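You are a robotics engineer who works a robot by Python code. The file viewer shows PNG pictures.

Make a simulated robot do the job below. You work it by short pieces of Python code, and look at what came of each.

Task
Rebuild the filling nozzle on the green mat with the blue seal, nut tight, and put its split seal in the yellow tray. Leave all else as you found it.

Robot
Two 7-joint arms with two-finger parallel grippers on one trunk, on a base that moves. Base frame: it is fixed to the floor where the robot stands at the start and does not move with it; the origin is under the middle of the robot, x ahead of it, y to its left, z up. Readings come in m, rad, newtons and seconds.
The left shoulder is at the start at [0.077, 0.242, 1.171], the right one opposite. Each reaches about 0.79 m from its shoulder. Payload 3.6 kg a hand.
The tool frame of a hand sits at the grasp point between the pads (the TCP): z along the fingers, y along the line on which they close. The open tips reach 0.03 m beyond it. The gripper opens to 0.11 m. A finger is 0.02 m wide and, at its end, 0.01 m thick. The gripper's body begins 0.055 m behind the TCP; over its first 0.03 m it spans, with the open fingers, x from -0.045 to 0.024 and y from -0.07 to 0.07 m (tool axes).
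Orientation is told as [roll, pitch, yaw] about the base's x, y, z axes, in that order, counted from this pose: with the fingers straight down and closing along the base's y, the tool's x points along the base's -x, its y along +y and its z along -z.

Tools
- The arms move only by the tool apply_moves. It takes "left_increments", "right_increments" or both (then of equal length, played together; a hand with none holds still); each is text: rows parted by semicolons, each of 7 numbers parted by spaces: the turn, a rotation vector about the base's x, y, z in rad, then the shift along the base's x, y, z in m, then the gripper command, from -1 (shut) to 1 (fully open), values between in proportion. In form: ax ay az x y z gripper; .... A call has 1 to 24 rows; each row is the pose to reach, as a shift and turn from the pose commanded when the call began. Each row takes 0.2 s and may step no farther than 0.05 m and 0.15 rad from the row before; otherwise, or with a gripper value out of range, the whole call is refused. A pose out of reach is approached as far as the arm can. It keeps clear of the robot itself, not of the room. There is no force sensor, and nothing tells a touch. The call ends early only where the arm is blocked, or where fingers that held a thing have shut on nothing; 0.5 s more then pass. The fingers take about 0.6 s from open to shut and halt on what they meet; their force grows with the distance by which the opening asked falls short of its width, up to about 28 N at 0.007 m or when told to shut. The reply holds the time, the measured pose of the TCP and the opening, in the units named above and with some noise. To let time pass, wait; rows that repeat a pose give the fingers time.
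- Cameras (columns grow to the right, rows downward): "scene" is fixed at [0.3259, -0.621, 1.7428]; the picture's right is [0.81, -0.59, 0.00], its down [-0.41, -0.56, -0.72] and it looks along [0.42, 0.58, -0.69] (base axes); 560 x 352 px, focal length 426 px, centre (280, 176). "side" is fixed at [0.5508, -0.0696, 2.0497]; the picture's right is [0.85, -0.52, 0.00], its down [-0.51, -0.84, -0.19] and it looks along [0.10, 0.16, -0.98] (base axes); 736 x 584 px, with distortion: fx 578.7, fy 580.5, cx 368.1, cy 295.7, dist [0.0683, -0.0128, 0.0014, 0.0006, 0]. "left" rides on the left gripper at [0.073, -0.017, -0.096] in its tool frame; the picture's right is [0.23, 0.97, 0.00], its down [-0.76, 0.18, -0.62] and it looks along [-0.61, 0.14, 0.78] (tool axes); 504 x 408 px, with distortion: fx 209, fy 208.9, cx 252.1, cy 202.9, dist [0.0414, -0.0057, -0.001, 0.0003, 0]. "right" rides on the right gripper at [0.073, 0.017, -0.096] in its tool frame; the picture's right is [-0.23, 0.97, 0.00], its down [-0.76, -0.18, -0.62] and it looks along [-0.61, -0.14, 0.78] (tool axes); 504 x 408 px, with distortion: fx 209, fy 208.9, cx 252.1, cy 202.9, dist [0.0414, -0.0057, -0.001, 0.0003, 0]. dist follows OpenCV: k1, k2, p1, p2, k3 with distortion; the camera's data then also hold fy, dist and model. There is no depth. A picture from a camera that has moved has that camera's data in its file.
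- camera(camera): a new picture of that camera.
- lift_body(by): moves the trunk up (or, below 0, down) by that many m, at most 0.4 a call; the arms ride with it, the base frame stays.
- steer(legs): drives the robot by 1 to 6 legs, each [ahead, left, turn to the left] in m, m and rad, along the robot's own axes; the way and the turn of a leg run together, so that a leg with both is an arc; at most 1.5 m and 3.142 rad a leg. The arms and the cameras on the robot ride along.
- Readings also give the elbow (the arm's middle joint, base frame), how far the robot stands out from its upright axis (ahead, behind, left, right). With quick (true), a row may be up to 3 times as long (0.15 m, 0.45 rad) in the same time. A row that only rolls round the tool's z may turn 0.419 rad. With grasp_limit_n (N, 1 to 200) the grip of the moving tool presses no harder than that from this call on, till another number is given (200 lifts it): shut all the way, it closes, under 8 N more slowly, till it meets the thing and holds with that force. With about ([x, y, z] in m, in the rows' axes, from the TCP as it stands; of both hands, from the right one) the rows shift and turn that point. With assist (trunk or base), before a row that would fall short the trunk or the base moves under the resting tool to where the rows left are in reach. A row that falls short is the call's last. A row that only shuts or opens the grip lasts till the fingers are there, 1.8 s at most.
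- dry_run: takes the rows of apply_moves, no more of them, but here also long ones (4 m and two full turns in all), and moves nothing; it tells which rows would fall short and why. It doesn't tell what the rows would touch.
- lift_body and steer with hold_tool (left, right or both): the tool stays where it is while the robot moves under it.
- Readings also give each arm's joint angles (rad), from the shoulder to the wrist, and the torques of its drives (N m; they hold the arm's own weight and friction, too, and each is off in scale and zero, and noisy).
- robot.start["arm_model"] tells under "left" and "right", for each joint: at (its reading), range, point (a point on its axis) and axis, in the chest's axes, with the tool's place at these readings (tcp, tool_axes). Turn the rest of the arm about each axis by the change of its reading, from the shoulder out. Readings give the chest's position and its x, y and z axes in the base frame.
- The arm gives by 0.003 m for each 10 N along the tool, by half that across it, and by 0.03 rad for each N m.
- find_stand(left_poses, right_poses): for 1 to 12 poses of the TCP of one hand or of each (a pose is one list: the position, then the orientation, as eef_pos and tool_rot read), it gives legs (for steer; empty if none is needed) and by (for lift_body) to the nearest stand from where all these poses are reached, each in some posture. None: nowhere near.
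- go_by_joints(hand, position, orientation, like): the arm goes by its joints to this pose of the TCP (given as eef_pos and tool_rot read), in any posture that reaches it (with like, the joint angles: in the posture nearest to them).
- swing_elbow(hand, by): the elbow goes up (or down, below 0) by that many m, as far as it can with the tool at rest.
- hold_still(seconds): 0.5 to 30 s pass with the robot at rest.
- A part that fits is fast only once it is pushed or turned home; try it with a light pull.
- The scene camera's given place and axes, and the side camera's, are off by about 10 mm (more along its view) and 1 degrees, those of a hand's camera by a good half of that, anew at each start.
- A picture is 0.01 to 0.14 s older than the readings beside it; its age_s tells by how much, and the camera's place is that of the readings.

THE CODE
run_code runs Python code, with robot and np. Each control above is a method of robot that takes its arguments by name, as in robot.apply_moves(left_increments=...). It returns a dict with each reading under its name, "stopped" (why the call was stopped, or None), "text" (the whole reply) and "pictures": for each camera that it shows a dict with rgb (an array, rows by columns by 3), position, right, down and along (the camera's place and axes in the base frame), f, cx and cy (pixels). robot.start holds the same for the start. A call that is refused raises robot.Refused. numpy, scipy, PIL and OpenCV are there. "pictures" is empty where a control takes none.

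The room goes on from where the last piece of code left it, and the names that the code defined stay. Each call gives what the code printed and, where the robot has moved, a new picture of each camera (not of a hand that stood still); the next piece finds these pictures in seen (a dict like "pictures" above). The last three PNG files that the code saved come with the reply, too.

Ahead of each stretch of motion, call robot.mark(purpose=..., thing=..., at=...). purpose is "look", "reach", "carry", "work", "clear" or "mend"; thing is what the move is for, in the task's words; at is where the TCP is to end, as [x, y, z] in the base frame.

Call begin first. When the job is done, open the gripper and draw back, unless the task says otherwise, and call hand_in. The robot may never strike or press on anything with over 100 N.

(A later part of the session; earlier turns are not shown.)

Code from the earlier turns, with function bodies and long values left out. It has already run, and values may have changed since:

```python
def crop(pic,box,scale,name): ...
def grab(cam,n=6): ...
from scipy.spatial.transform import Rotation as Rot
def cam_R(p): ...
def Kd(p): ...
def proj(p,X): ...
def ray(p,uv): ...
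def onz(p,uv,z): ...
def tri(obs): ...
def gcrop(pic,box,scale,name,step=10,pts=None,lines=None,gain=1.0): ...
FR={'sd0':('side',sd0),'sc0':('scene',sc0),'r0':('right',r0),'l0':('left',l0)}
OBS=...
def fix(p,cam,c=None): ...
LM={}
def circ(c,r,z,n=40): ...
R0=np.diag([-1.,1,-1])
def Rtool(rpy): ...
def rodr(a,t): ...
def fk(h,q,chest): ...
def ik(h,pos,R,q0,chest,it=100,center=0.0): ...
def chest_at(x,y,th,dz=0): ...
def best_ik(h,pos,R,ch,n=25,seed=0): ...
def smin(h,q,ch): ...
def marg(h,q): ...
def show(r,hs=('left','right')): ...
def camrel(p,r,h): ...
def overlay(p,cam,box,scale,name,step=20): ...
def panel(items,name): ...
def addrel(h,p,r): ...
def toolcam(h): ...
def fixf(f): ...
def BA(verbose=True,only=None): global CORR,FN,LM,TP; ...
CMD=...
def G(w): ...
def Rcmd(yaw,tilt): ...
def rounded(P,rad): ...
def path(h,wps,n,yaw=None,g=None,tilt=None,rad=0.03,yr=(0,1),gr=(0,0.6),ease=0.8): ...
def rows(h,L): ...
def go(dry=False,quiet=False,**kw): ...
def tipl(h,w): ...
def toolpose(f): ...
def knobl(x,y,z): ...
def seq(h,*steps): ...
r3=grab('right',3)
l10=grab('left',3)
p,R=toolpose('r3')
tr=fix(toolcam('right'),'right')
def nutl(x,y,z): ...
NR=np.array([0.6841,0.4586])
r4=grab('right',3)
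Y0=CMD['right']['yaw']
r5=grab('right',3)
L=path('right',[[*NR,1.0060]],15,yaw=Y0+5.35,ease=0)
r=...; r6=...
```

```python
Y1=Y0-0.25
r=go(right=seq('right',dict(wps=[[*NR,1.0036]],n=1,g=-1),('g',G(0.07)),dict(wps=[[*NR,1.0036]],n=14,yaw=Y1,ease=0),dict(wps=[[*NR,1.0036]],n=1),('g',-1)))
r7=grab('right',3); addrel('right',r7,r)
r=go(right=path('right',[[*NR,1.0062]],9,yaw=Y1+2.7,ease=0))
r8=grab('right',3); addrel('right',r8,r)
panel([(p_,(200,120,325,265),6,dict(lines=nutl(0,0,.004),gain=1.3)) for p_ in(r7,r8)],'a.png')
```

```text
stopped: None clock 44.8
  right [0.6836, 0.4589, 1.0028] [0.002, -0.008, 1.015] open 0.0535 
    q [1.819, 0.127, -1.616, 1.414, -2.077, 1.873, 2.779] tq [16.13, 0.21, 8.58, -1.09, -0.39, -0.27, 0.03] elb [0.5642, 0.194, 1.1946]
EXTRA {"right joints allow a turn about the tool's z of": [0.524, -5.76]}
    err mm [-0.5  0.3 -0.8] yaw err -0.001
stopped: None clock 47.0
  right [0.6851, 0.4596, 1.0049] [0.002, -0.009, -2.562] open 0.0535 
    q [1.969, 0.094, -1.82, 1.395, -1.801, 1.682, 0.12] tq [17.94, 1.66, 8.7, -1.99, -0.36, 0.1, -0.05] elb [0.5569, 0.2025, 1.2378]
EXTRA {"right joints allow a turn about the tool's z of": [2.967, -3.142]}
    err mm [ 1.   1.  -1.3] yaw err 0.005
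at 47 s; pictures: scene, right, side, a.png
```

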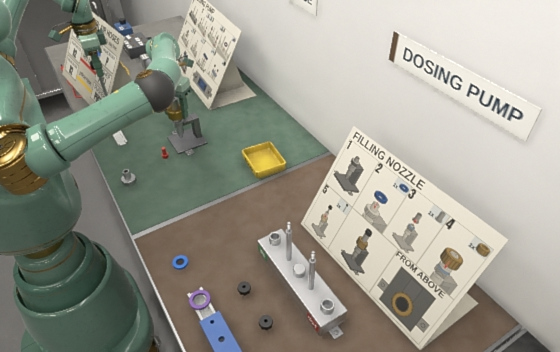

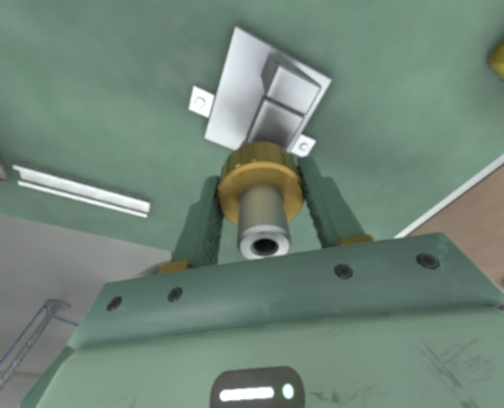

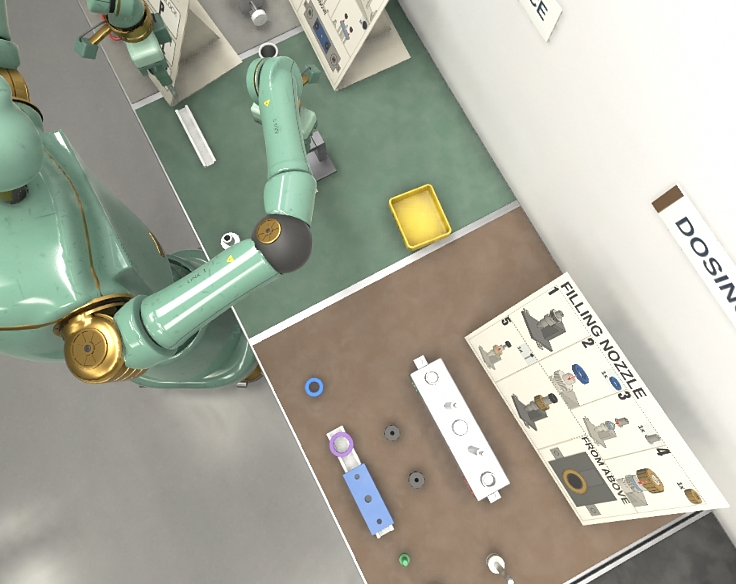

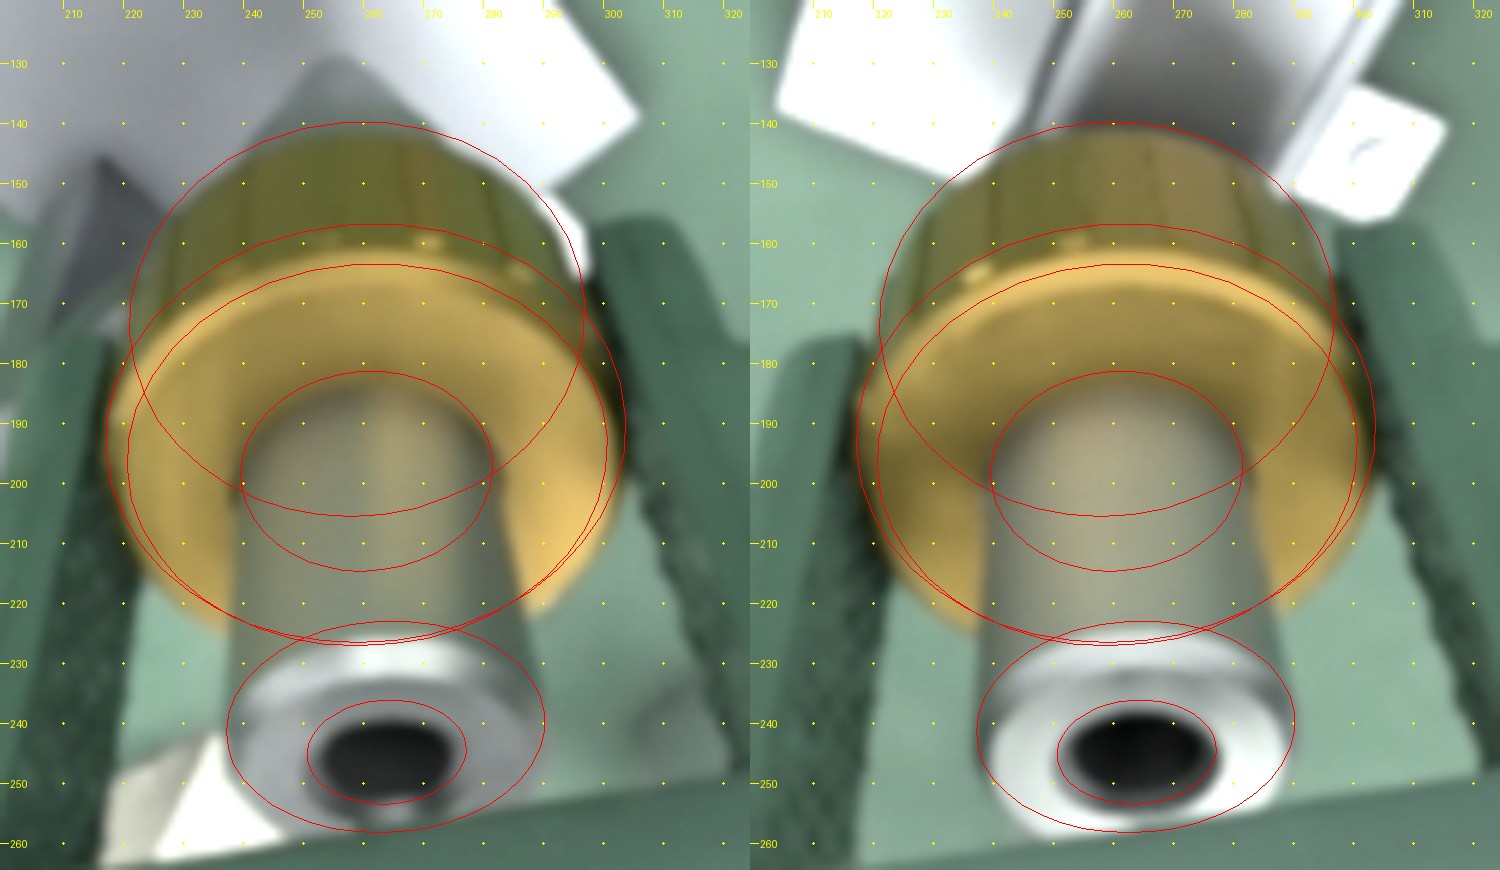

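```python
r=go(right=path('right',[[*NR,1.0072]],9,yaw=Y0+5.35,ease=0))
r9=grab('right',3); addrel('right',r9,r)
panel([(p_,(200,120,325,265),6,dict(lines=nutl(0,0,.004),gain=1.3)) for p_ in(r6,r9)],'a.png')
```

```text
stopped: None clock 49.2
  right [0.6843, 0.459, 1.0046] [0.002, -0.007, 0.337] open 0.0535 
    q [2.044, 0.084, -1.918, 1.419, -1.67, 1.562, -2.738] tq [17.07, 1.96, 8.2, -3.24, -0.38, -0.01, -0.03] elb [0.554, 0.2047, 1.2532]
EXTRA {"right joints allow a turn about the tool's z of": [6.109, -0.175]}
    err mm [ 0.2  0.4 -2.6] yaw err 0.004
at 49 s; pictures: scene, right, side, a.png
```

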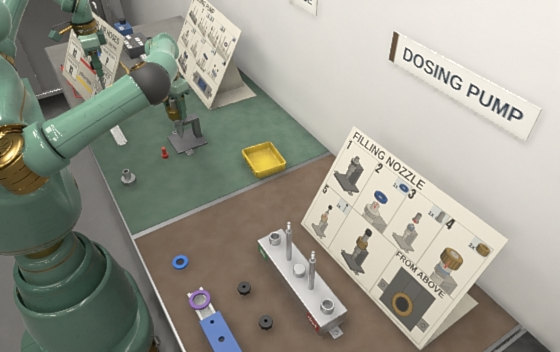

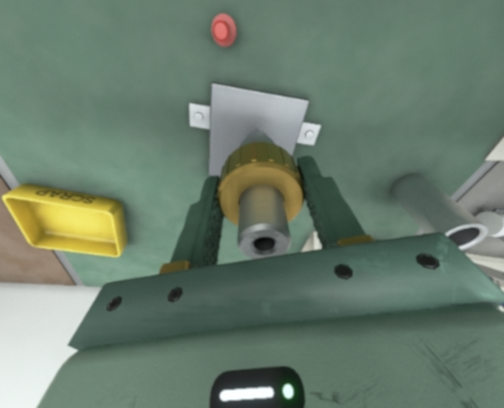

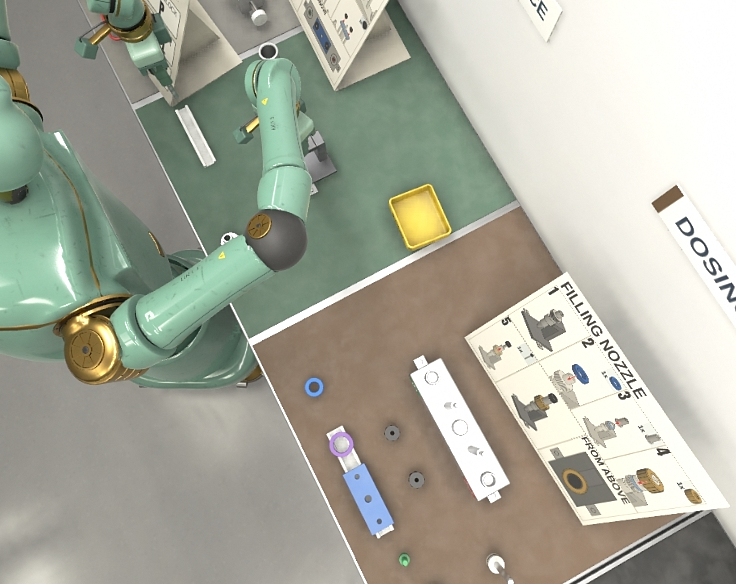

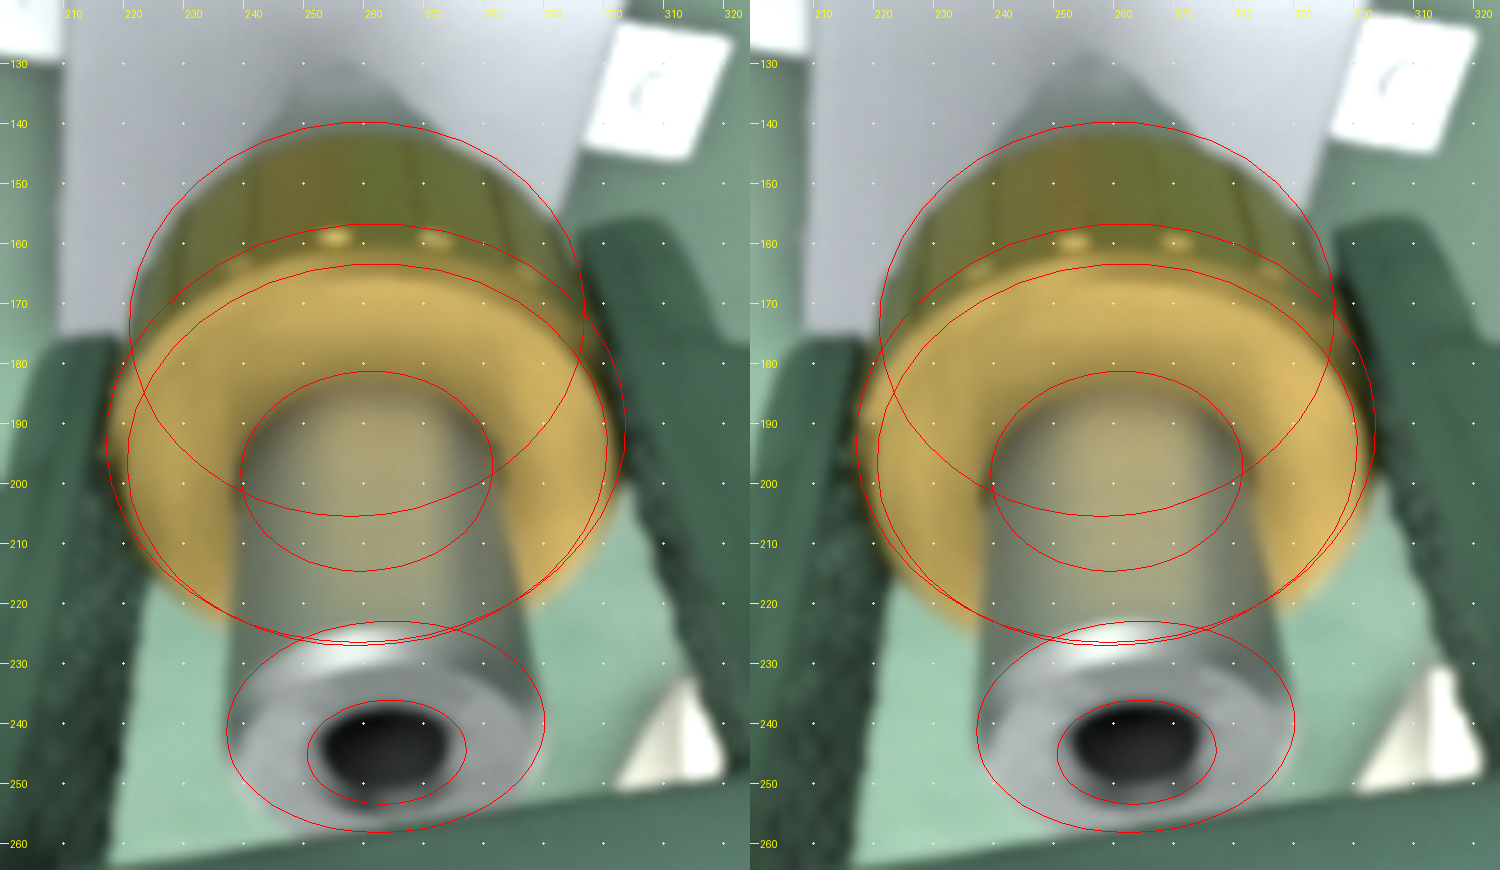

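```python
def hole(p,box=(245,225,282,258)):
    g=p['rgb'][box[1]:box[3],box[0]:box[2]].mean(2); w=np.clip(55-g,0,15); v,u=np.mgrid[box[1]:box[3],box[0]:box[2]]
    return np.array([(w*u).sum(),(w*v).sum()])/w.sum()
print([hole(p_).round(1) for p_ in(r4,r5,r6,r7,r8,r9)])
r=go(right=seq('right',dict(wps=[[*NR,1.005]],n=1,g=-1),('g',G(0.07)),dict(wps=[[*NR,1.005]],n=14,yaw=Y1,ease=0),dict(wps=[[*NR,1.005]],n=1),('g',-1)))
r10=grab('right',3); addrel('right',r10,r); print(hole(r10))
r=go(right=path('right',[[*NR,1.0082]],9,yaw=Y1+2.7,ease=0))
r11=grab('right',3); addrel('right',r11,r); print(hole(r11))
panel([(p_,(200,120,325,265),6,dict(lines=nutl(0,0,.004),gain=1.3)) for p_ in(r10,r11)],'a.png')
```

```text
[array([263.8, 247.3]), array([264.2, 246.5]), array([263.5, 244.4]), array([264.2, 246.3]), array([264.7, 245.2]), array([263.8, 243.3])]
stopped: None clock 54.0
  right [0.6845, 0.4585, 1.0044] [0.0, -0.004, 1.014] open 0.0539 
    q [1.829, 0.126, -1.625, 1.41, -2.061, 1.868, 2.779] tq [14.85, 0.31, 7.9, -0.78, -0.25, -0.28, 0.0] elb [0.5627, 0.1971, 1.1997]
EXTRA {"right joints allow a turn about the tool's z of": [0.524, -5.76]}
    err mm [ 0.4 -0.1 -0.6] yaw err -0.002
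[264.0415019  243.45380011]
stopped: None clock 56.2
  right [0.6837, 0.4595, 1.0066] [0.001, -0.004, -2.561] open 0.0539 
    q [1.976, 0.098, -1.822, 1.401, -1.796, 1.677, 0.126] tq [18.4, 2.49, 9.48, -2.21, 0.01, 0.6, -0.06] elb [0.5593, 0.2038, 1.2393]
EXTRA {"right joints allow a turn about the tool's z of": [2.967, -3.142]}
    err mm [-0.4  0.9 -1.6] yaw err 0.006
[264.43351909 242.6307908 ]
at 56 s; pictures: scene, right, side, a.png
```

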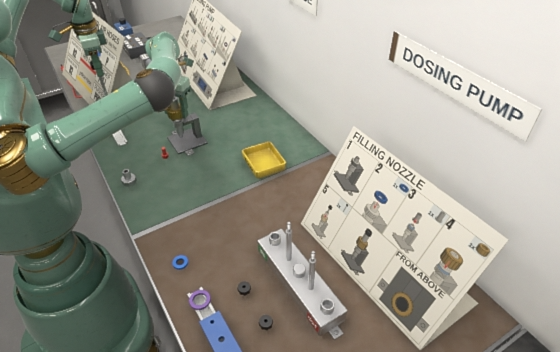

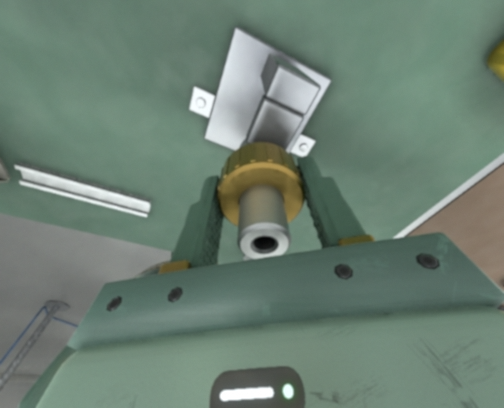

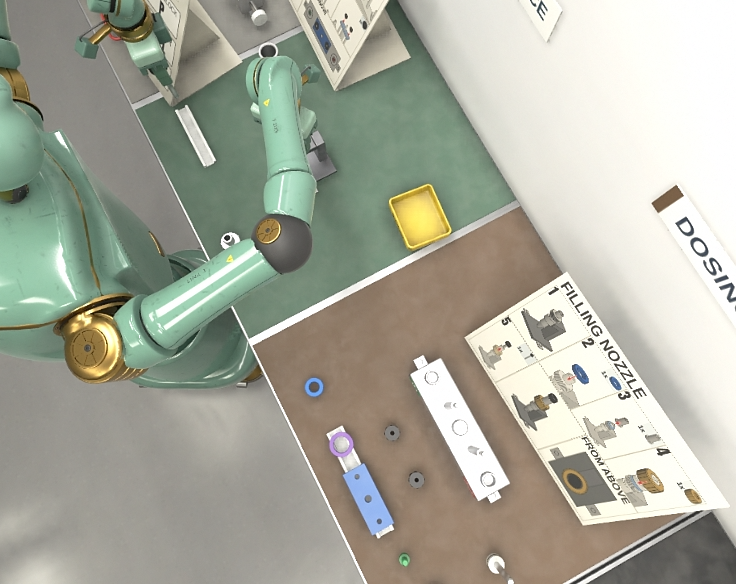

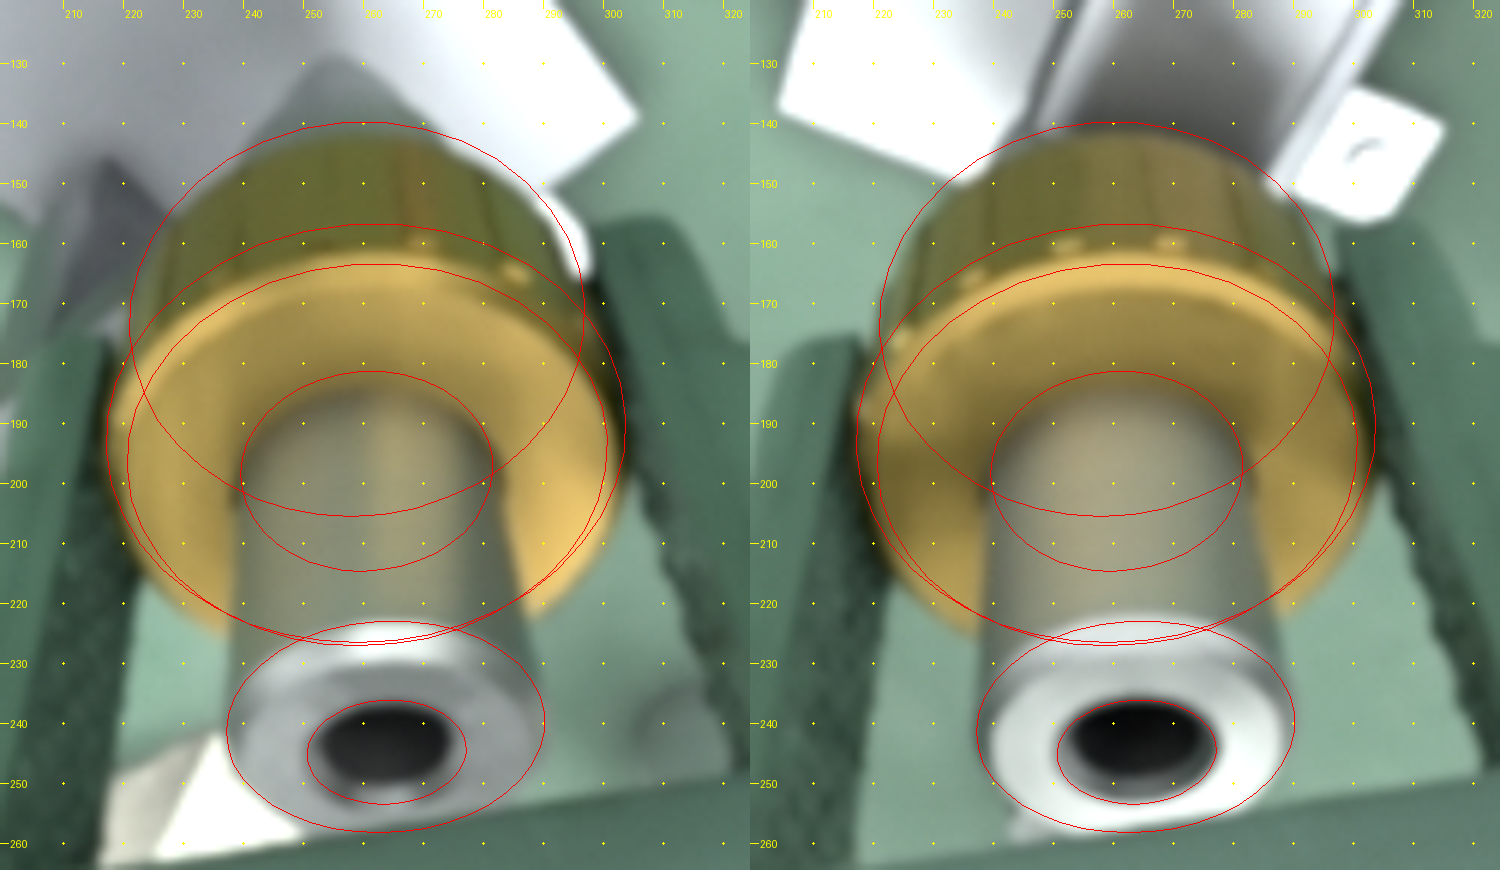

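```python
r=go(right=path('right',[[*NR,1.0092]],9,yaw=Y0+5.35,ease=0))
r12=grab('right',3); addrel('right',r12,r); print(hole(r12))
l11=grab('left',3)
panel([(p_,(200,120,325,265),6,dict(lines=nutl(0,0,.004),gain=1.3)) for p_ in(r9,r12)],'a.png')
panel([(p_,(70,170,160,260),8,dict(gain=1.3)) for p_ in(l10,l11)],'b.png')
```

```text
stopped: None clock 58.5
  right [0.6828, 0.4577, 1.0078] [0.001, -0.004, 0.335] open 0.0539 
    q [2.047, 0.08, -1.918, 1.412, -1.663, 1.569, -2.749] tq [18.03, 2.13, 9.33, -3.86, -0.57, -0.59, -0.08] elb [0.5509, 0.2074, 1.257]
EXTRA {"right joints allow a turn about the tool's z of": [6.109, -0.175]}
    err mm [-1.3 -0.9 -1.4] yaw err 0.002
[263.60353057 240.61807713]
at 58 s; pictures: scene, right, side, a.png, b.png
```

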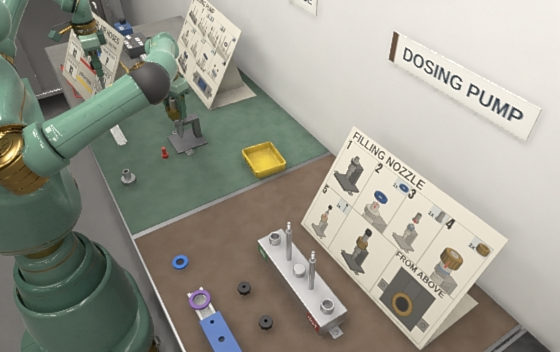

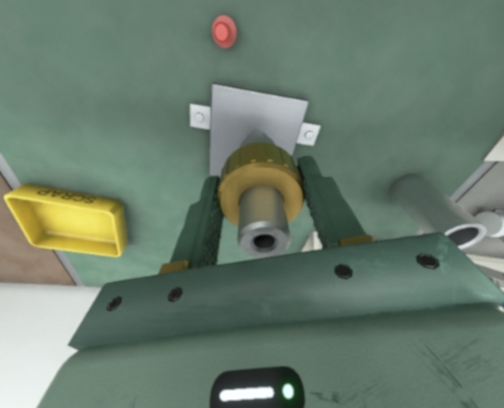

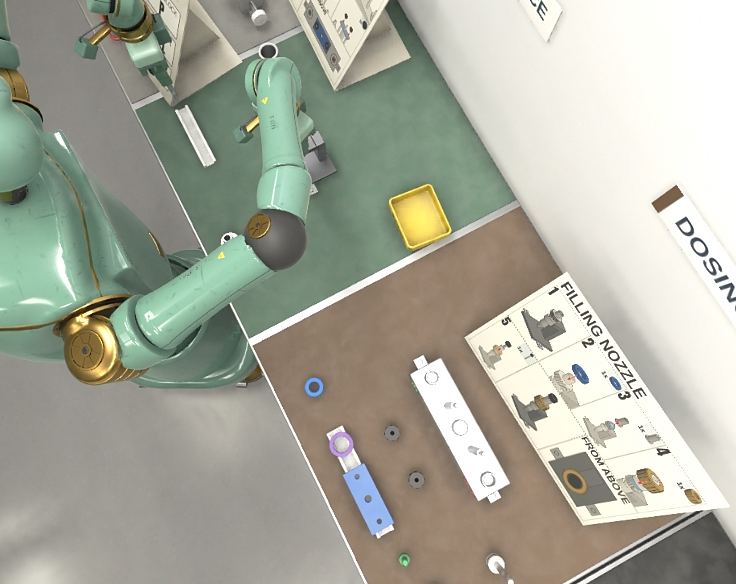

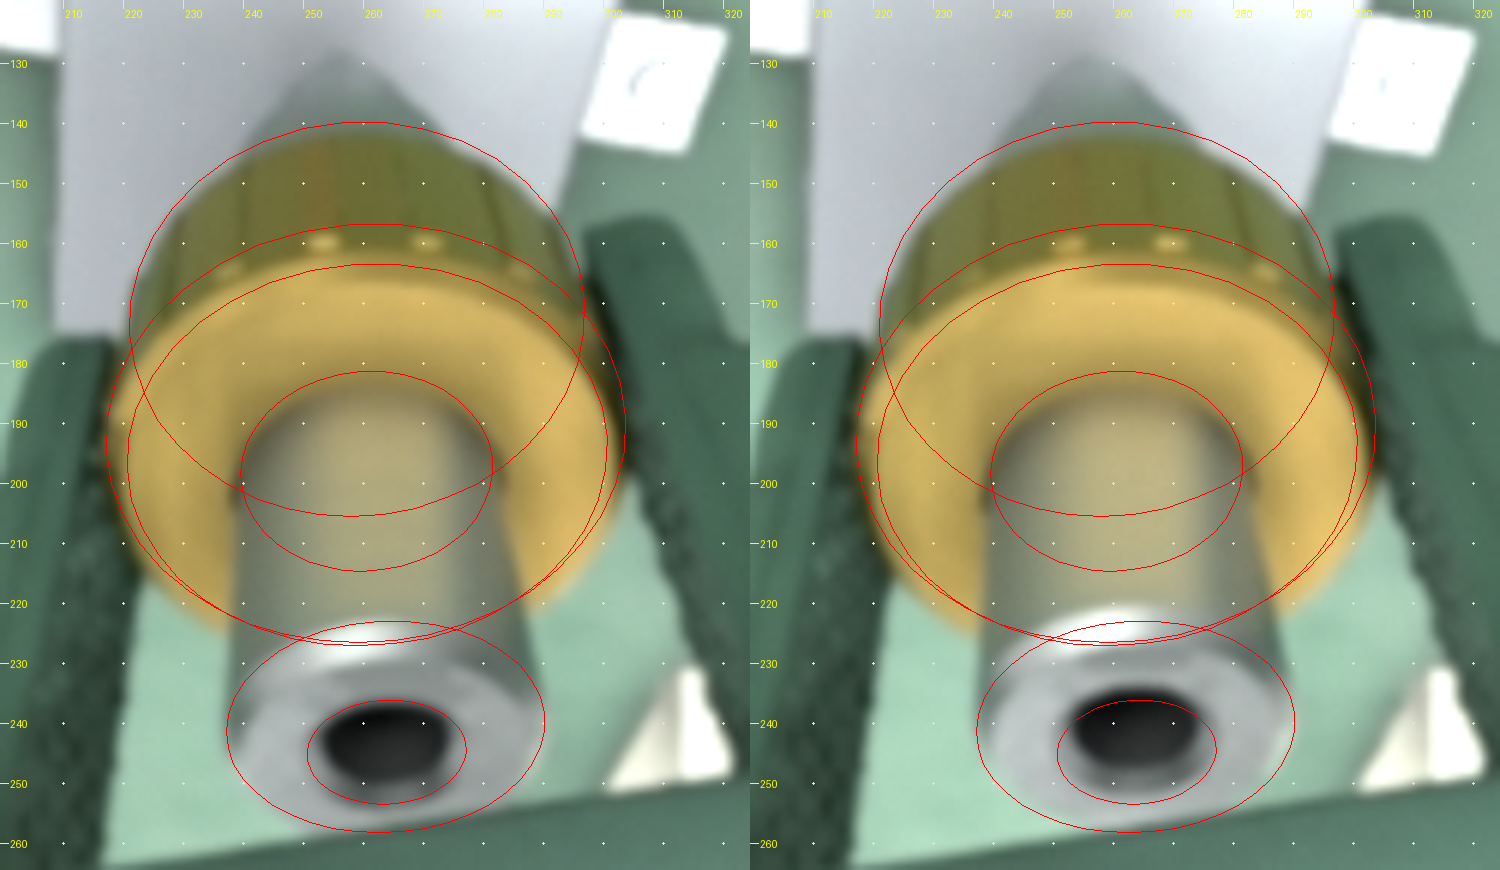

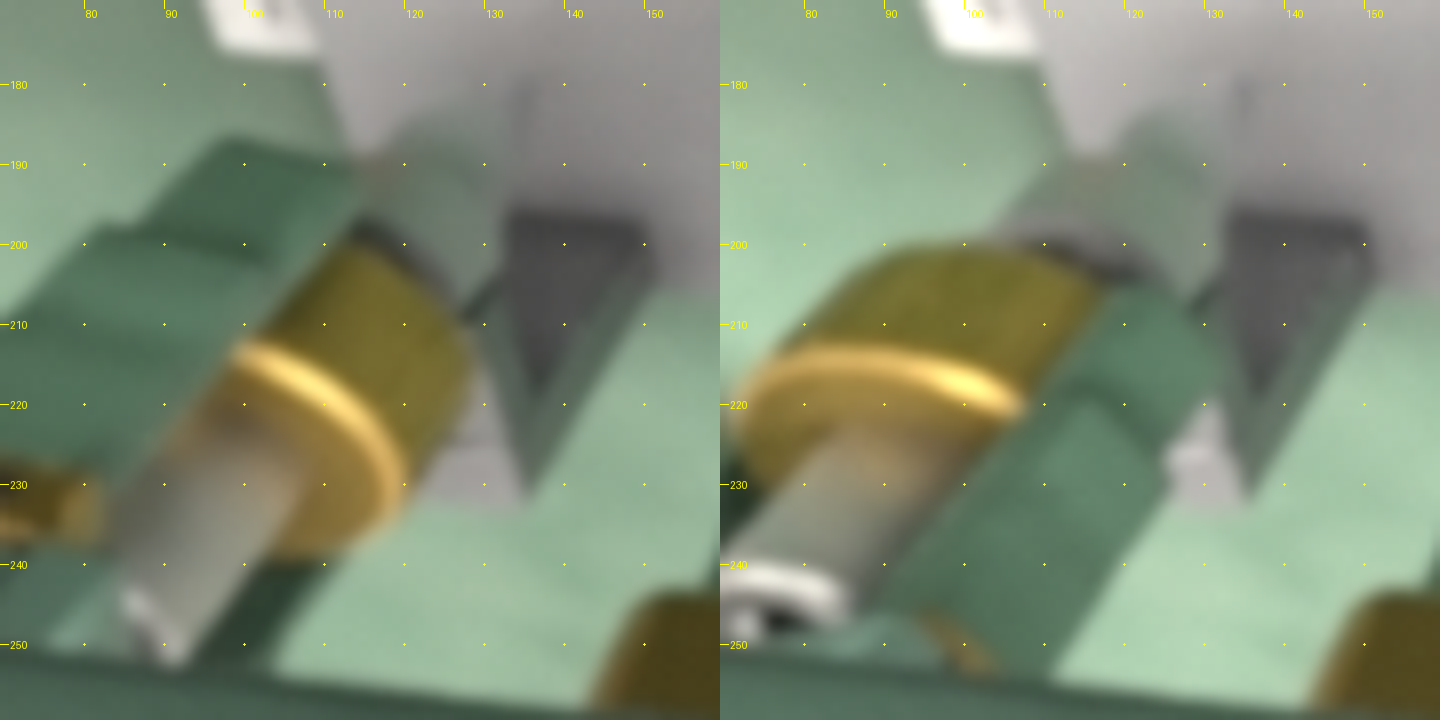

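```python
r=go(right=seq('right',dict(wps=[[*NR,1.0068]],n=1,g=-1),('g',G(0.07)),dict(wps=[[*NR,1.0068]],n=14,yaw=Y1,ease=0),dict(wps=[[*NR,1.0068]],n=1),('g',-1)))
r13=grab('right',3); addrel('right',r13,r); print(hole(r13))
r=go(right=path('right',[[*NR,1.0104]],10,yaw=Y1+3.0,ease=0))
r14=grab('right',3); addrel('right',r14,r); print(hole(r14))
panel([(p_,(200,120,325,265),6,dict(lines=nutl(0,0,.004),gain=1.3)) for p_ in(r13,r14)],'a.png')
```

```text
stopped: None clock 63.3
  right [0.6843, 0.4587, 1.0057] [0.002, -0.005, 1.014] open 0.0529 
    q [1.847, 0.124, -1.642, 1.408, -2.035, 1.85, 2.784] tq [14.8, 0.67, 7.89, -1.33, -0.28, -0.15, -0.06] elb [0.5644, 0.1957, 1.2039]
EXTRA {"right joints allow a turn about the tool's z of": [0.524, -5.76]}
    err mm [ 0.2  0.1 -1.1] yaw err -0.002
[263.6426127  239.95974241]
stopped: None clock 65.7
  right [0.6846, 0.4584, 1.0105] [0.001, -0.01, -2.266] open 0.0529 
    q [1.998, 0.089, -1.843, 1.391, -1.763, 1.669, -0.178] tq [16.36, 1.41, 8.14, -2.46, -0.16, -0.01, 0.04] elb [0.5548, 0.2037, 1.2463]
EXTRA {"right joints allow a turn about the tool's z of": [3.665, -2.793]}
    err mm [ 0.5 -0.2  0.1] yaw err 0.001
[262.49516661 235.88960916]
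at 66 s; pictures: scene, right, side, a.png
```

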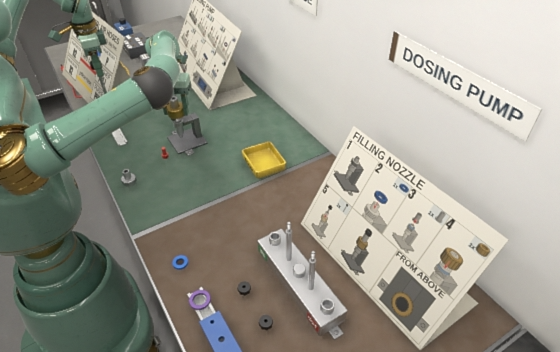

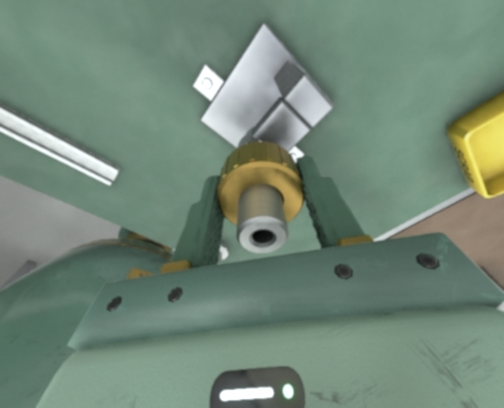

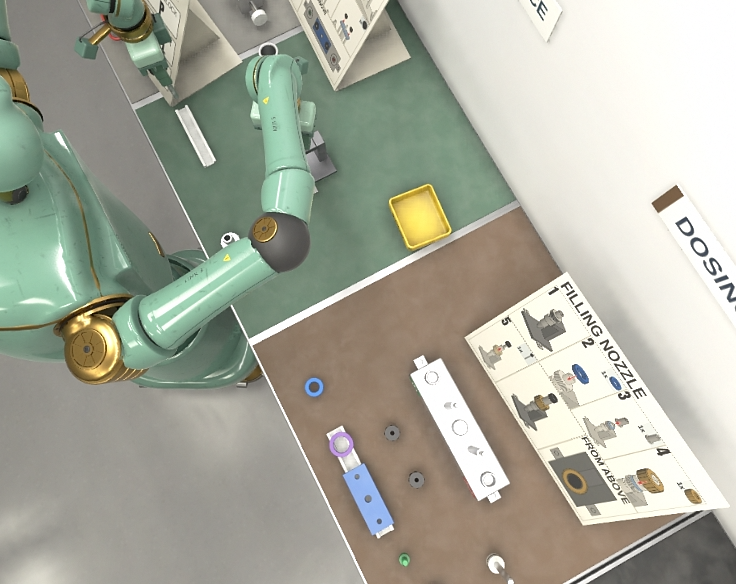

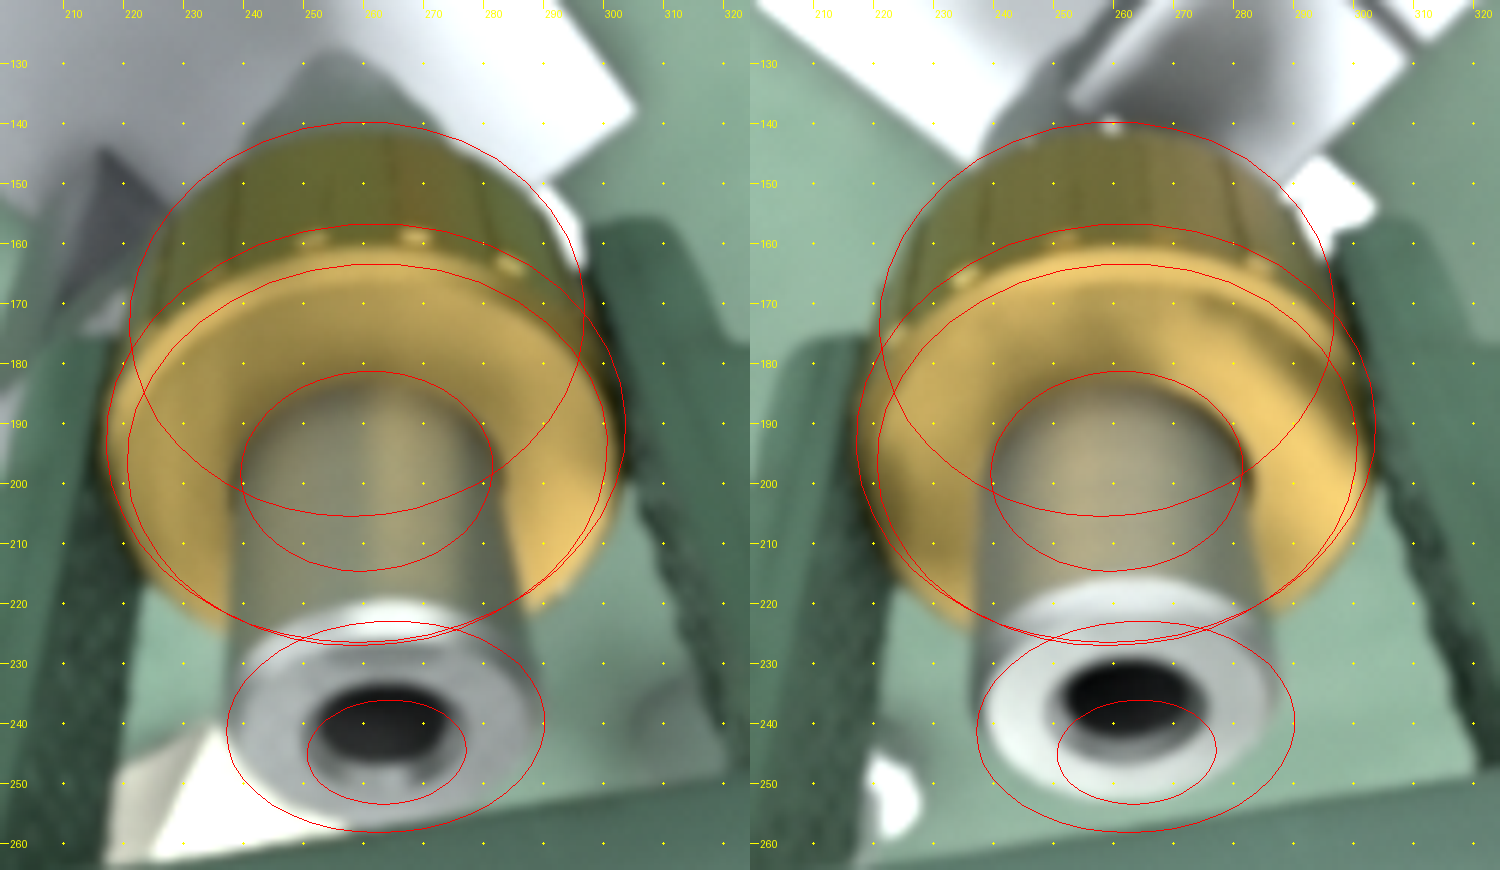

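```python
NUT=np.array([0.595,0.295]); SLV=np.array([0.685,0.305])
robot.mark(purpose='carry',thing='nut of the filling nozzle',at=[*NUT,0.897])
r=go(right=path('right',[[*NR,1.082]],11,ease=0.6))
r15=grab('right',3); addrel('right',r15,r); l12=grab('left',3); sc12=grab('scene',3)
panel([(r15,(200,60,325,235),5,dict(gain=1.3)),(l12,(60,170,160,260),8,dict(gain=1.3))],'a.png')
gcrop(sc12,(145,70,215,160),12,'b.png')
```

```text
stopped: None clock 68.3
  right [0.684, 0.4595, 1.082] [0.001, -0.007, -2.269] open 0.0529 
    q [2.133, 0.08, -1.805, 1.335, -1.696, 1.801, -0.283] tq [15.7, 1.9, 7.68, -2.79, 0.0, -0.04, -0.01] elb [0.5449, 0.2086, 1.2899]
EXTRA {"right joints allow a turn about the tool's z of": [3.316, -2.618]}
    err mm [-0.1  0.9  0. ] yaw err -0.002
at 68 s; pictures: scene, right, side, a.png, b.png
```

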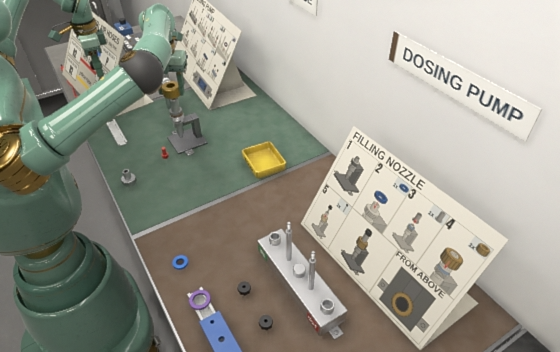

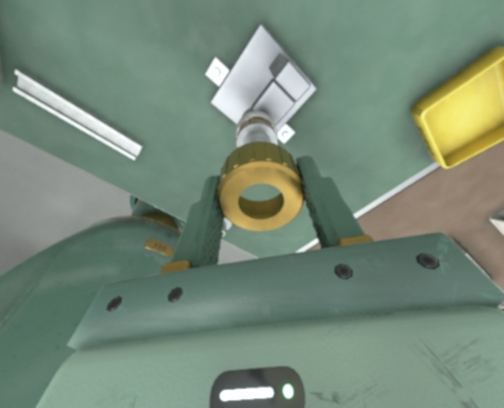

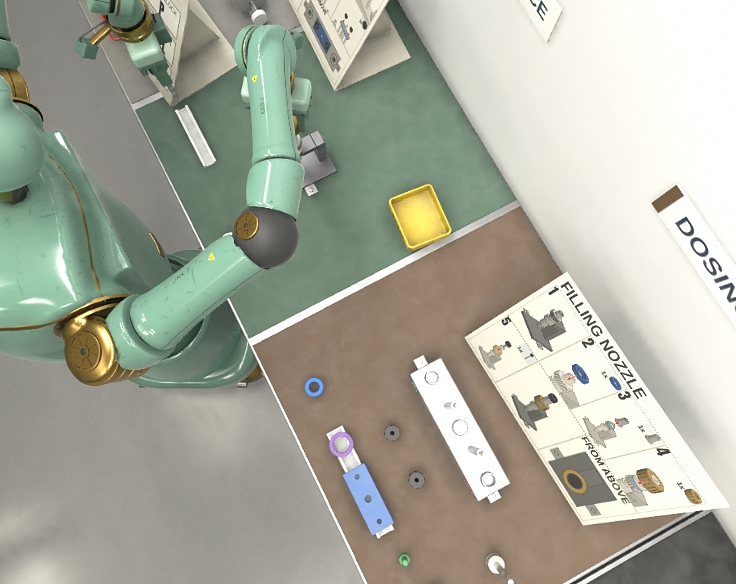

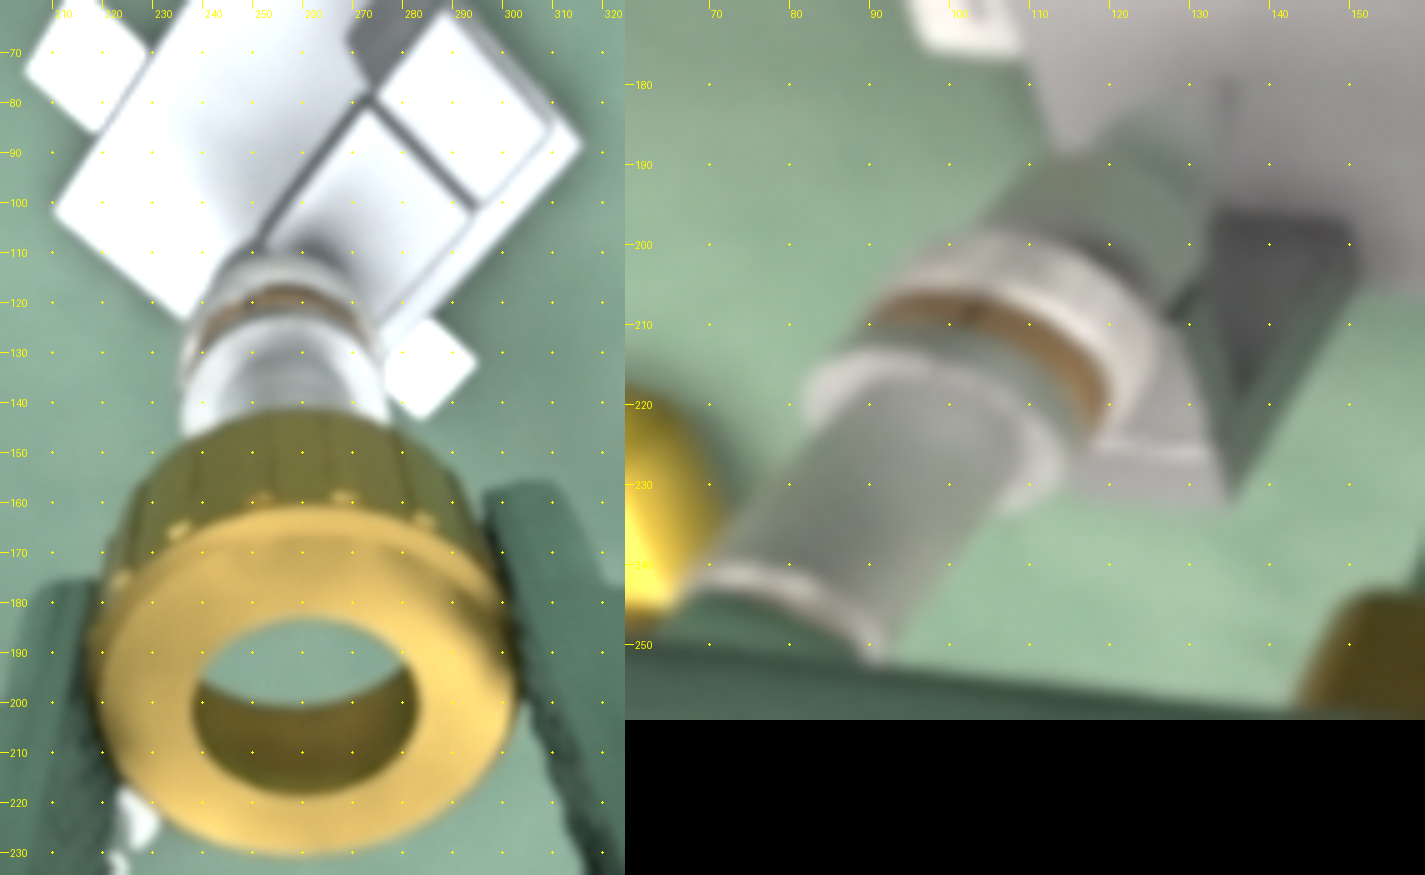

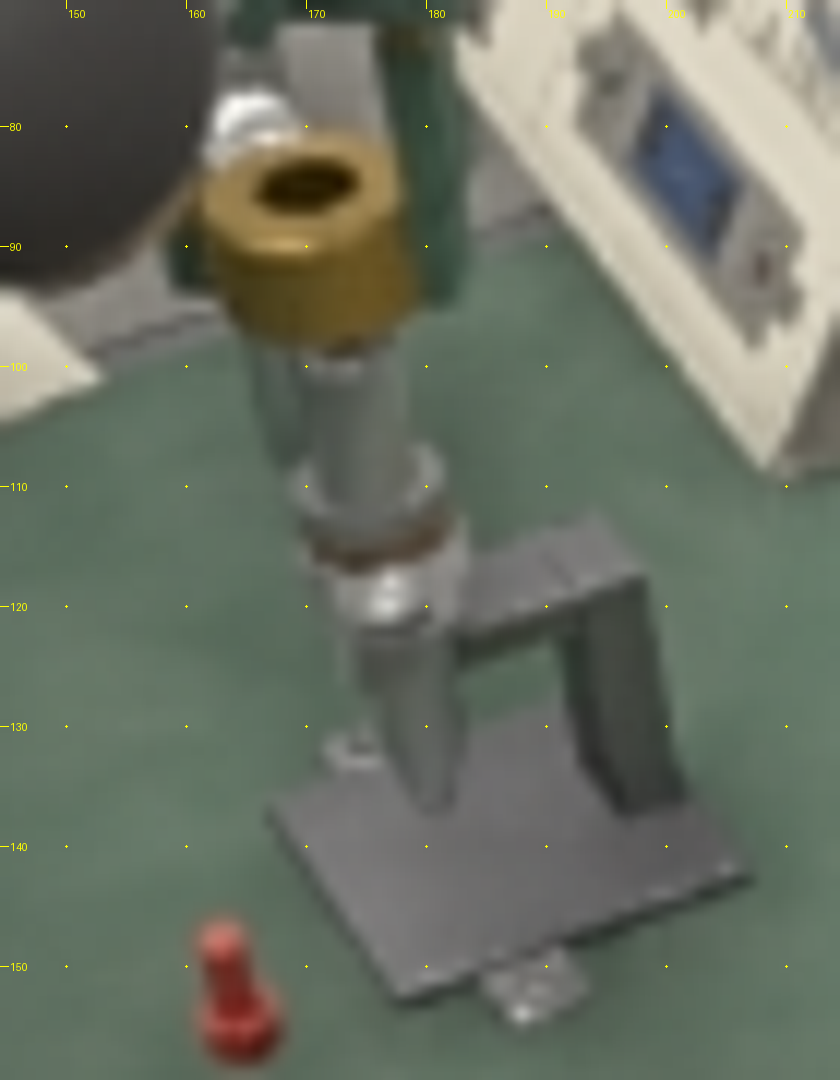

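```python
from scipy.ndimage import map_coordinates, gaussian_filter1d
def edgefit(g,pts,nrm,w=4):
    out=[]; t=np.arange(-w,w+.01,.1)
    for p_,n_ in zip(pts,nrm):
        pr=map_coordinates(g,[p_[1]+t*n_[1],p_[0]+t*n_[0]],order=1); d=-np.gradient(gaussian_filter1d(pr,6)); i=d.argmax()
        out.append((p_+t[i]*n_,d[i]*10))
    return np.array([o[0] for o in out]),np.array([o[1] for o in out])
NB={'pnr':('pnl','pfr'),'pnl':('pnr','pfl'),'pfl':('pnl','pfr'),'pfr':('pnr','pfl')}
def corner(pic,cam,n,span=(0.003,0.016)):
    q=fix(pic,cam); g=pic['rgb'][...,0]*.5+pic['rgb'][...,2]*.5; C=proj(q,np.mean([LM[k] for k in NB],0)); Ls=[];ok=[]
    for m in NB[n]:
        d=LM[m]-LM[n]; d/=np.linalg.norm(d); P_=proj(q,[LM[n]+d*s for s in np.linspace(*span,10)])
        tt=P_[-1]-P_[0]; tt/=np.linalg.norm(tt); nn=np.array([-tt[1],tt[0]]); nn*=np.sign(nn@(P_[0]-C))
        E,s=edgefit(g,P_,[nn]*10); off=(E-P_)@nn; Ls.append((nn,nn@P_[0]+np.median(off))); ok.append((off.std(),s.min()))
    X=np.linalg.solve([l_[0] for l_ in Ls],[l_[1] for l_ in Ls])
    return X,all(a_<.35 and b_>6 for a_,b_ in ok),X-proj(q,LM[n])
for nm,p_ in dict(r3=r3,r4=r4,r5=r5,r6=r6,r7=r7,r8=r8,r9=r9,r11=r11,r14=r14,r15=r15).items():
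    FR[nm]=('right',p_); OBS.setdefault(nm,{}); o=[]
    for n in NB:
        X,ok,d=corner(p_,'right',n); o.append((n,X.round(1).tolist(),ok,d.round(1).tolist()))
        if ok: OBS[nm][n]=tuple(X)
    print(nm,o)
overlay(r9,'right',(0,0,504,270),3,'a.png',20)
overlay(r5,'right',(0,0,504,290),3,'b.png',20)
overlay(r15,'right',(0,0,504,270),3,'c.png',20)
```

```text
r3 [('pnr', [266.4, 60.7], True, [0.7, 1.8]), ('pnl', [301.5, 150.9], False, [0.3, 0.9]), ('pfl', [226.3, 186.1], False, [-0.3, 1.9]), ('pfr', [177.4, 115.7], True, [0.4, 0.9])]
r4 [('pnr', [265.0, 61.8], True, [0.5, -0.6]), ('pnl', [300.5, 151.7], False, [0.3, -0.3]), ('pfl', [224.5, 185.8], False, [-1.5, -0.2]), ('pfr', [176.1, 116.8], True, [-0.3, -0.9])]
r5 [('pnr', [311.3, 113.8], True, [-1.3, 0.8]), ('pnl', [247.9, 174.5], False, [-2.7, -0.2]), ('pfl', [177.6, 123.3], True, [0.7, 4.4]), ('pfr', [234.1, 27.3], True, [-0.9, 1.2])]
r6 [('pnr', [212.2, 83.9], True, [-0.6, -0.8]), ('pnl', [309.3, 101.8], True, [-0.5, -0.6]), ('pfl', [286.5, 187.6], False, [3.1, 1.9]), ('pfr', [209.2, 174.5], False, [-0.4, -0.9])]
r7 [('pnr', [247.9, 60.5], True, [1.2, -0.3]), ('pnl', [306.6, 139.1], True, [1.1, -0.1]), ('pfl', [242.3, 190.3], False, [2.2, 0.8]), ('pfr', [179.6, 135.9], True, [0.4, -0.4])]
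r8 [('pnr', [278.0, 169.8], False, [-2.6, 1.5]), ('pnl', [203.6, 137.8], True, [0.1, -0.8]), ('pfl', [234.9, 26.0], True, [-0.6, -0.2]), ('pfr', [331.4, 79.6], True, [-0.4, -0.5])]
r9 [('pnr', [211.3, 82.8], True, [1.9, -2.6]), ('pnl', [308.7, 100.2], True, [1.9, -2.5]), ('pfl', [276.9, 186.0], False, [-4.3, 0.3]), ('pfr', [208.4, 174.8], True, [1.1, -1.1])]
r11 [('pnr', [279.2, 170.6], False, [-1.8, 2.3]), ('pnl', [204.0, 137.8], True, [-0.8, -1.1]), ('pfl', [235.2, 27.2], True, [-1.3, -1.1]), ('pfr', [330.8, 80.1], True, [-0.7, -1.0])]
r14 [('pnr', [269.2, 171.7], False, [2.3, 0.2]), ('pnl', [200.0, 119.6], True, [-1.0, -1.9]), ('pfl', [263.4, 22.7], True, [-1.3, -2.3]), ('pfr', [331.9, 107.4], True, [-1.4, 2.2])]
r15 [('pnr', [265.4, 144.6], False, [1.2, -2.3]), ('pnl', [210.0, 102.1], True, [-0.4, -1.0]), ('pfl', [260.3, 23.7], True, [-0.7, -1.0]), ('pfr', [316.5, 88.2], True, [-0.2, -0.7])]
a.png {'red': [218.2, 34.4], 'pnr': [209.5, 85.4], 'pnl': [306.8, 102.8], 'pfr': [207.2, 175.9], 'tabr': [197.3, 118.2], 'tube': [458.1, 238.5], 'cA': [480.7, 160.9], 'cBf': [310.9, 231.9], 'slv': [261.2, 247.3], 'tabl': [306.9, 136.0], 'pfl': [281.1, 185.8]}
b.png {'fl': [444.5, 197.7], 'red': [336.6, 156.1], 'pnr': [312.6, 113.0], 'pnl': [250.6, 174.7], 'pfr': [235.0, 26.1], 'tabr': [300.7, 77.9], 'knob': [268.7, 283.4], 'tube': [97.0, 269.3], 'cA': [145.9, 250.3], 'cBf': [68.8, 114.9], 'slv': [266.0, 246.3], 'tabl': [223.7, 165.1], 'pfl': [176.9, 118.9]}
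c.png {'fl': [220.4, 234.4], 'red': [243.2, 171.1], 'pnr': [264.2, 146.9], 'pnl': [210.4, 103.0], 'pfr': [316.6, 88.9], 'tabr': [284.8, 135.1], 'knob': [261.4, 179.7], 'gc': [274.2, 266.1], 'bc': [278.8, 268.2], 'p1': [428.5, 267.4], 'slv': [259.7, 166.4], 'tabl': [216.7, 73.5], 'pfl': [261.0, 24.7]}
at 68 s; pictures: a.png, b.png, c.png
```

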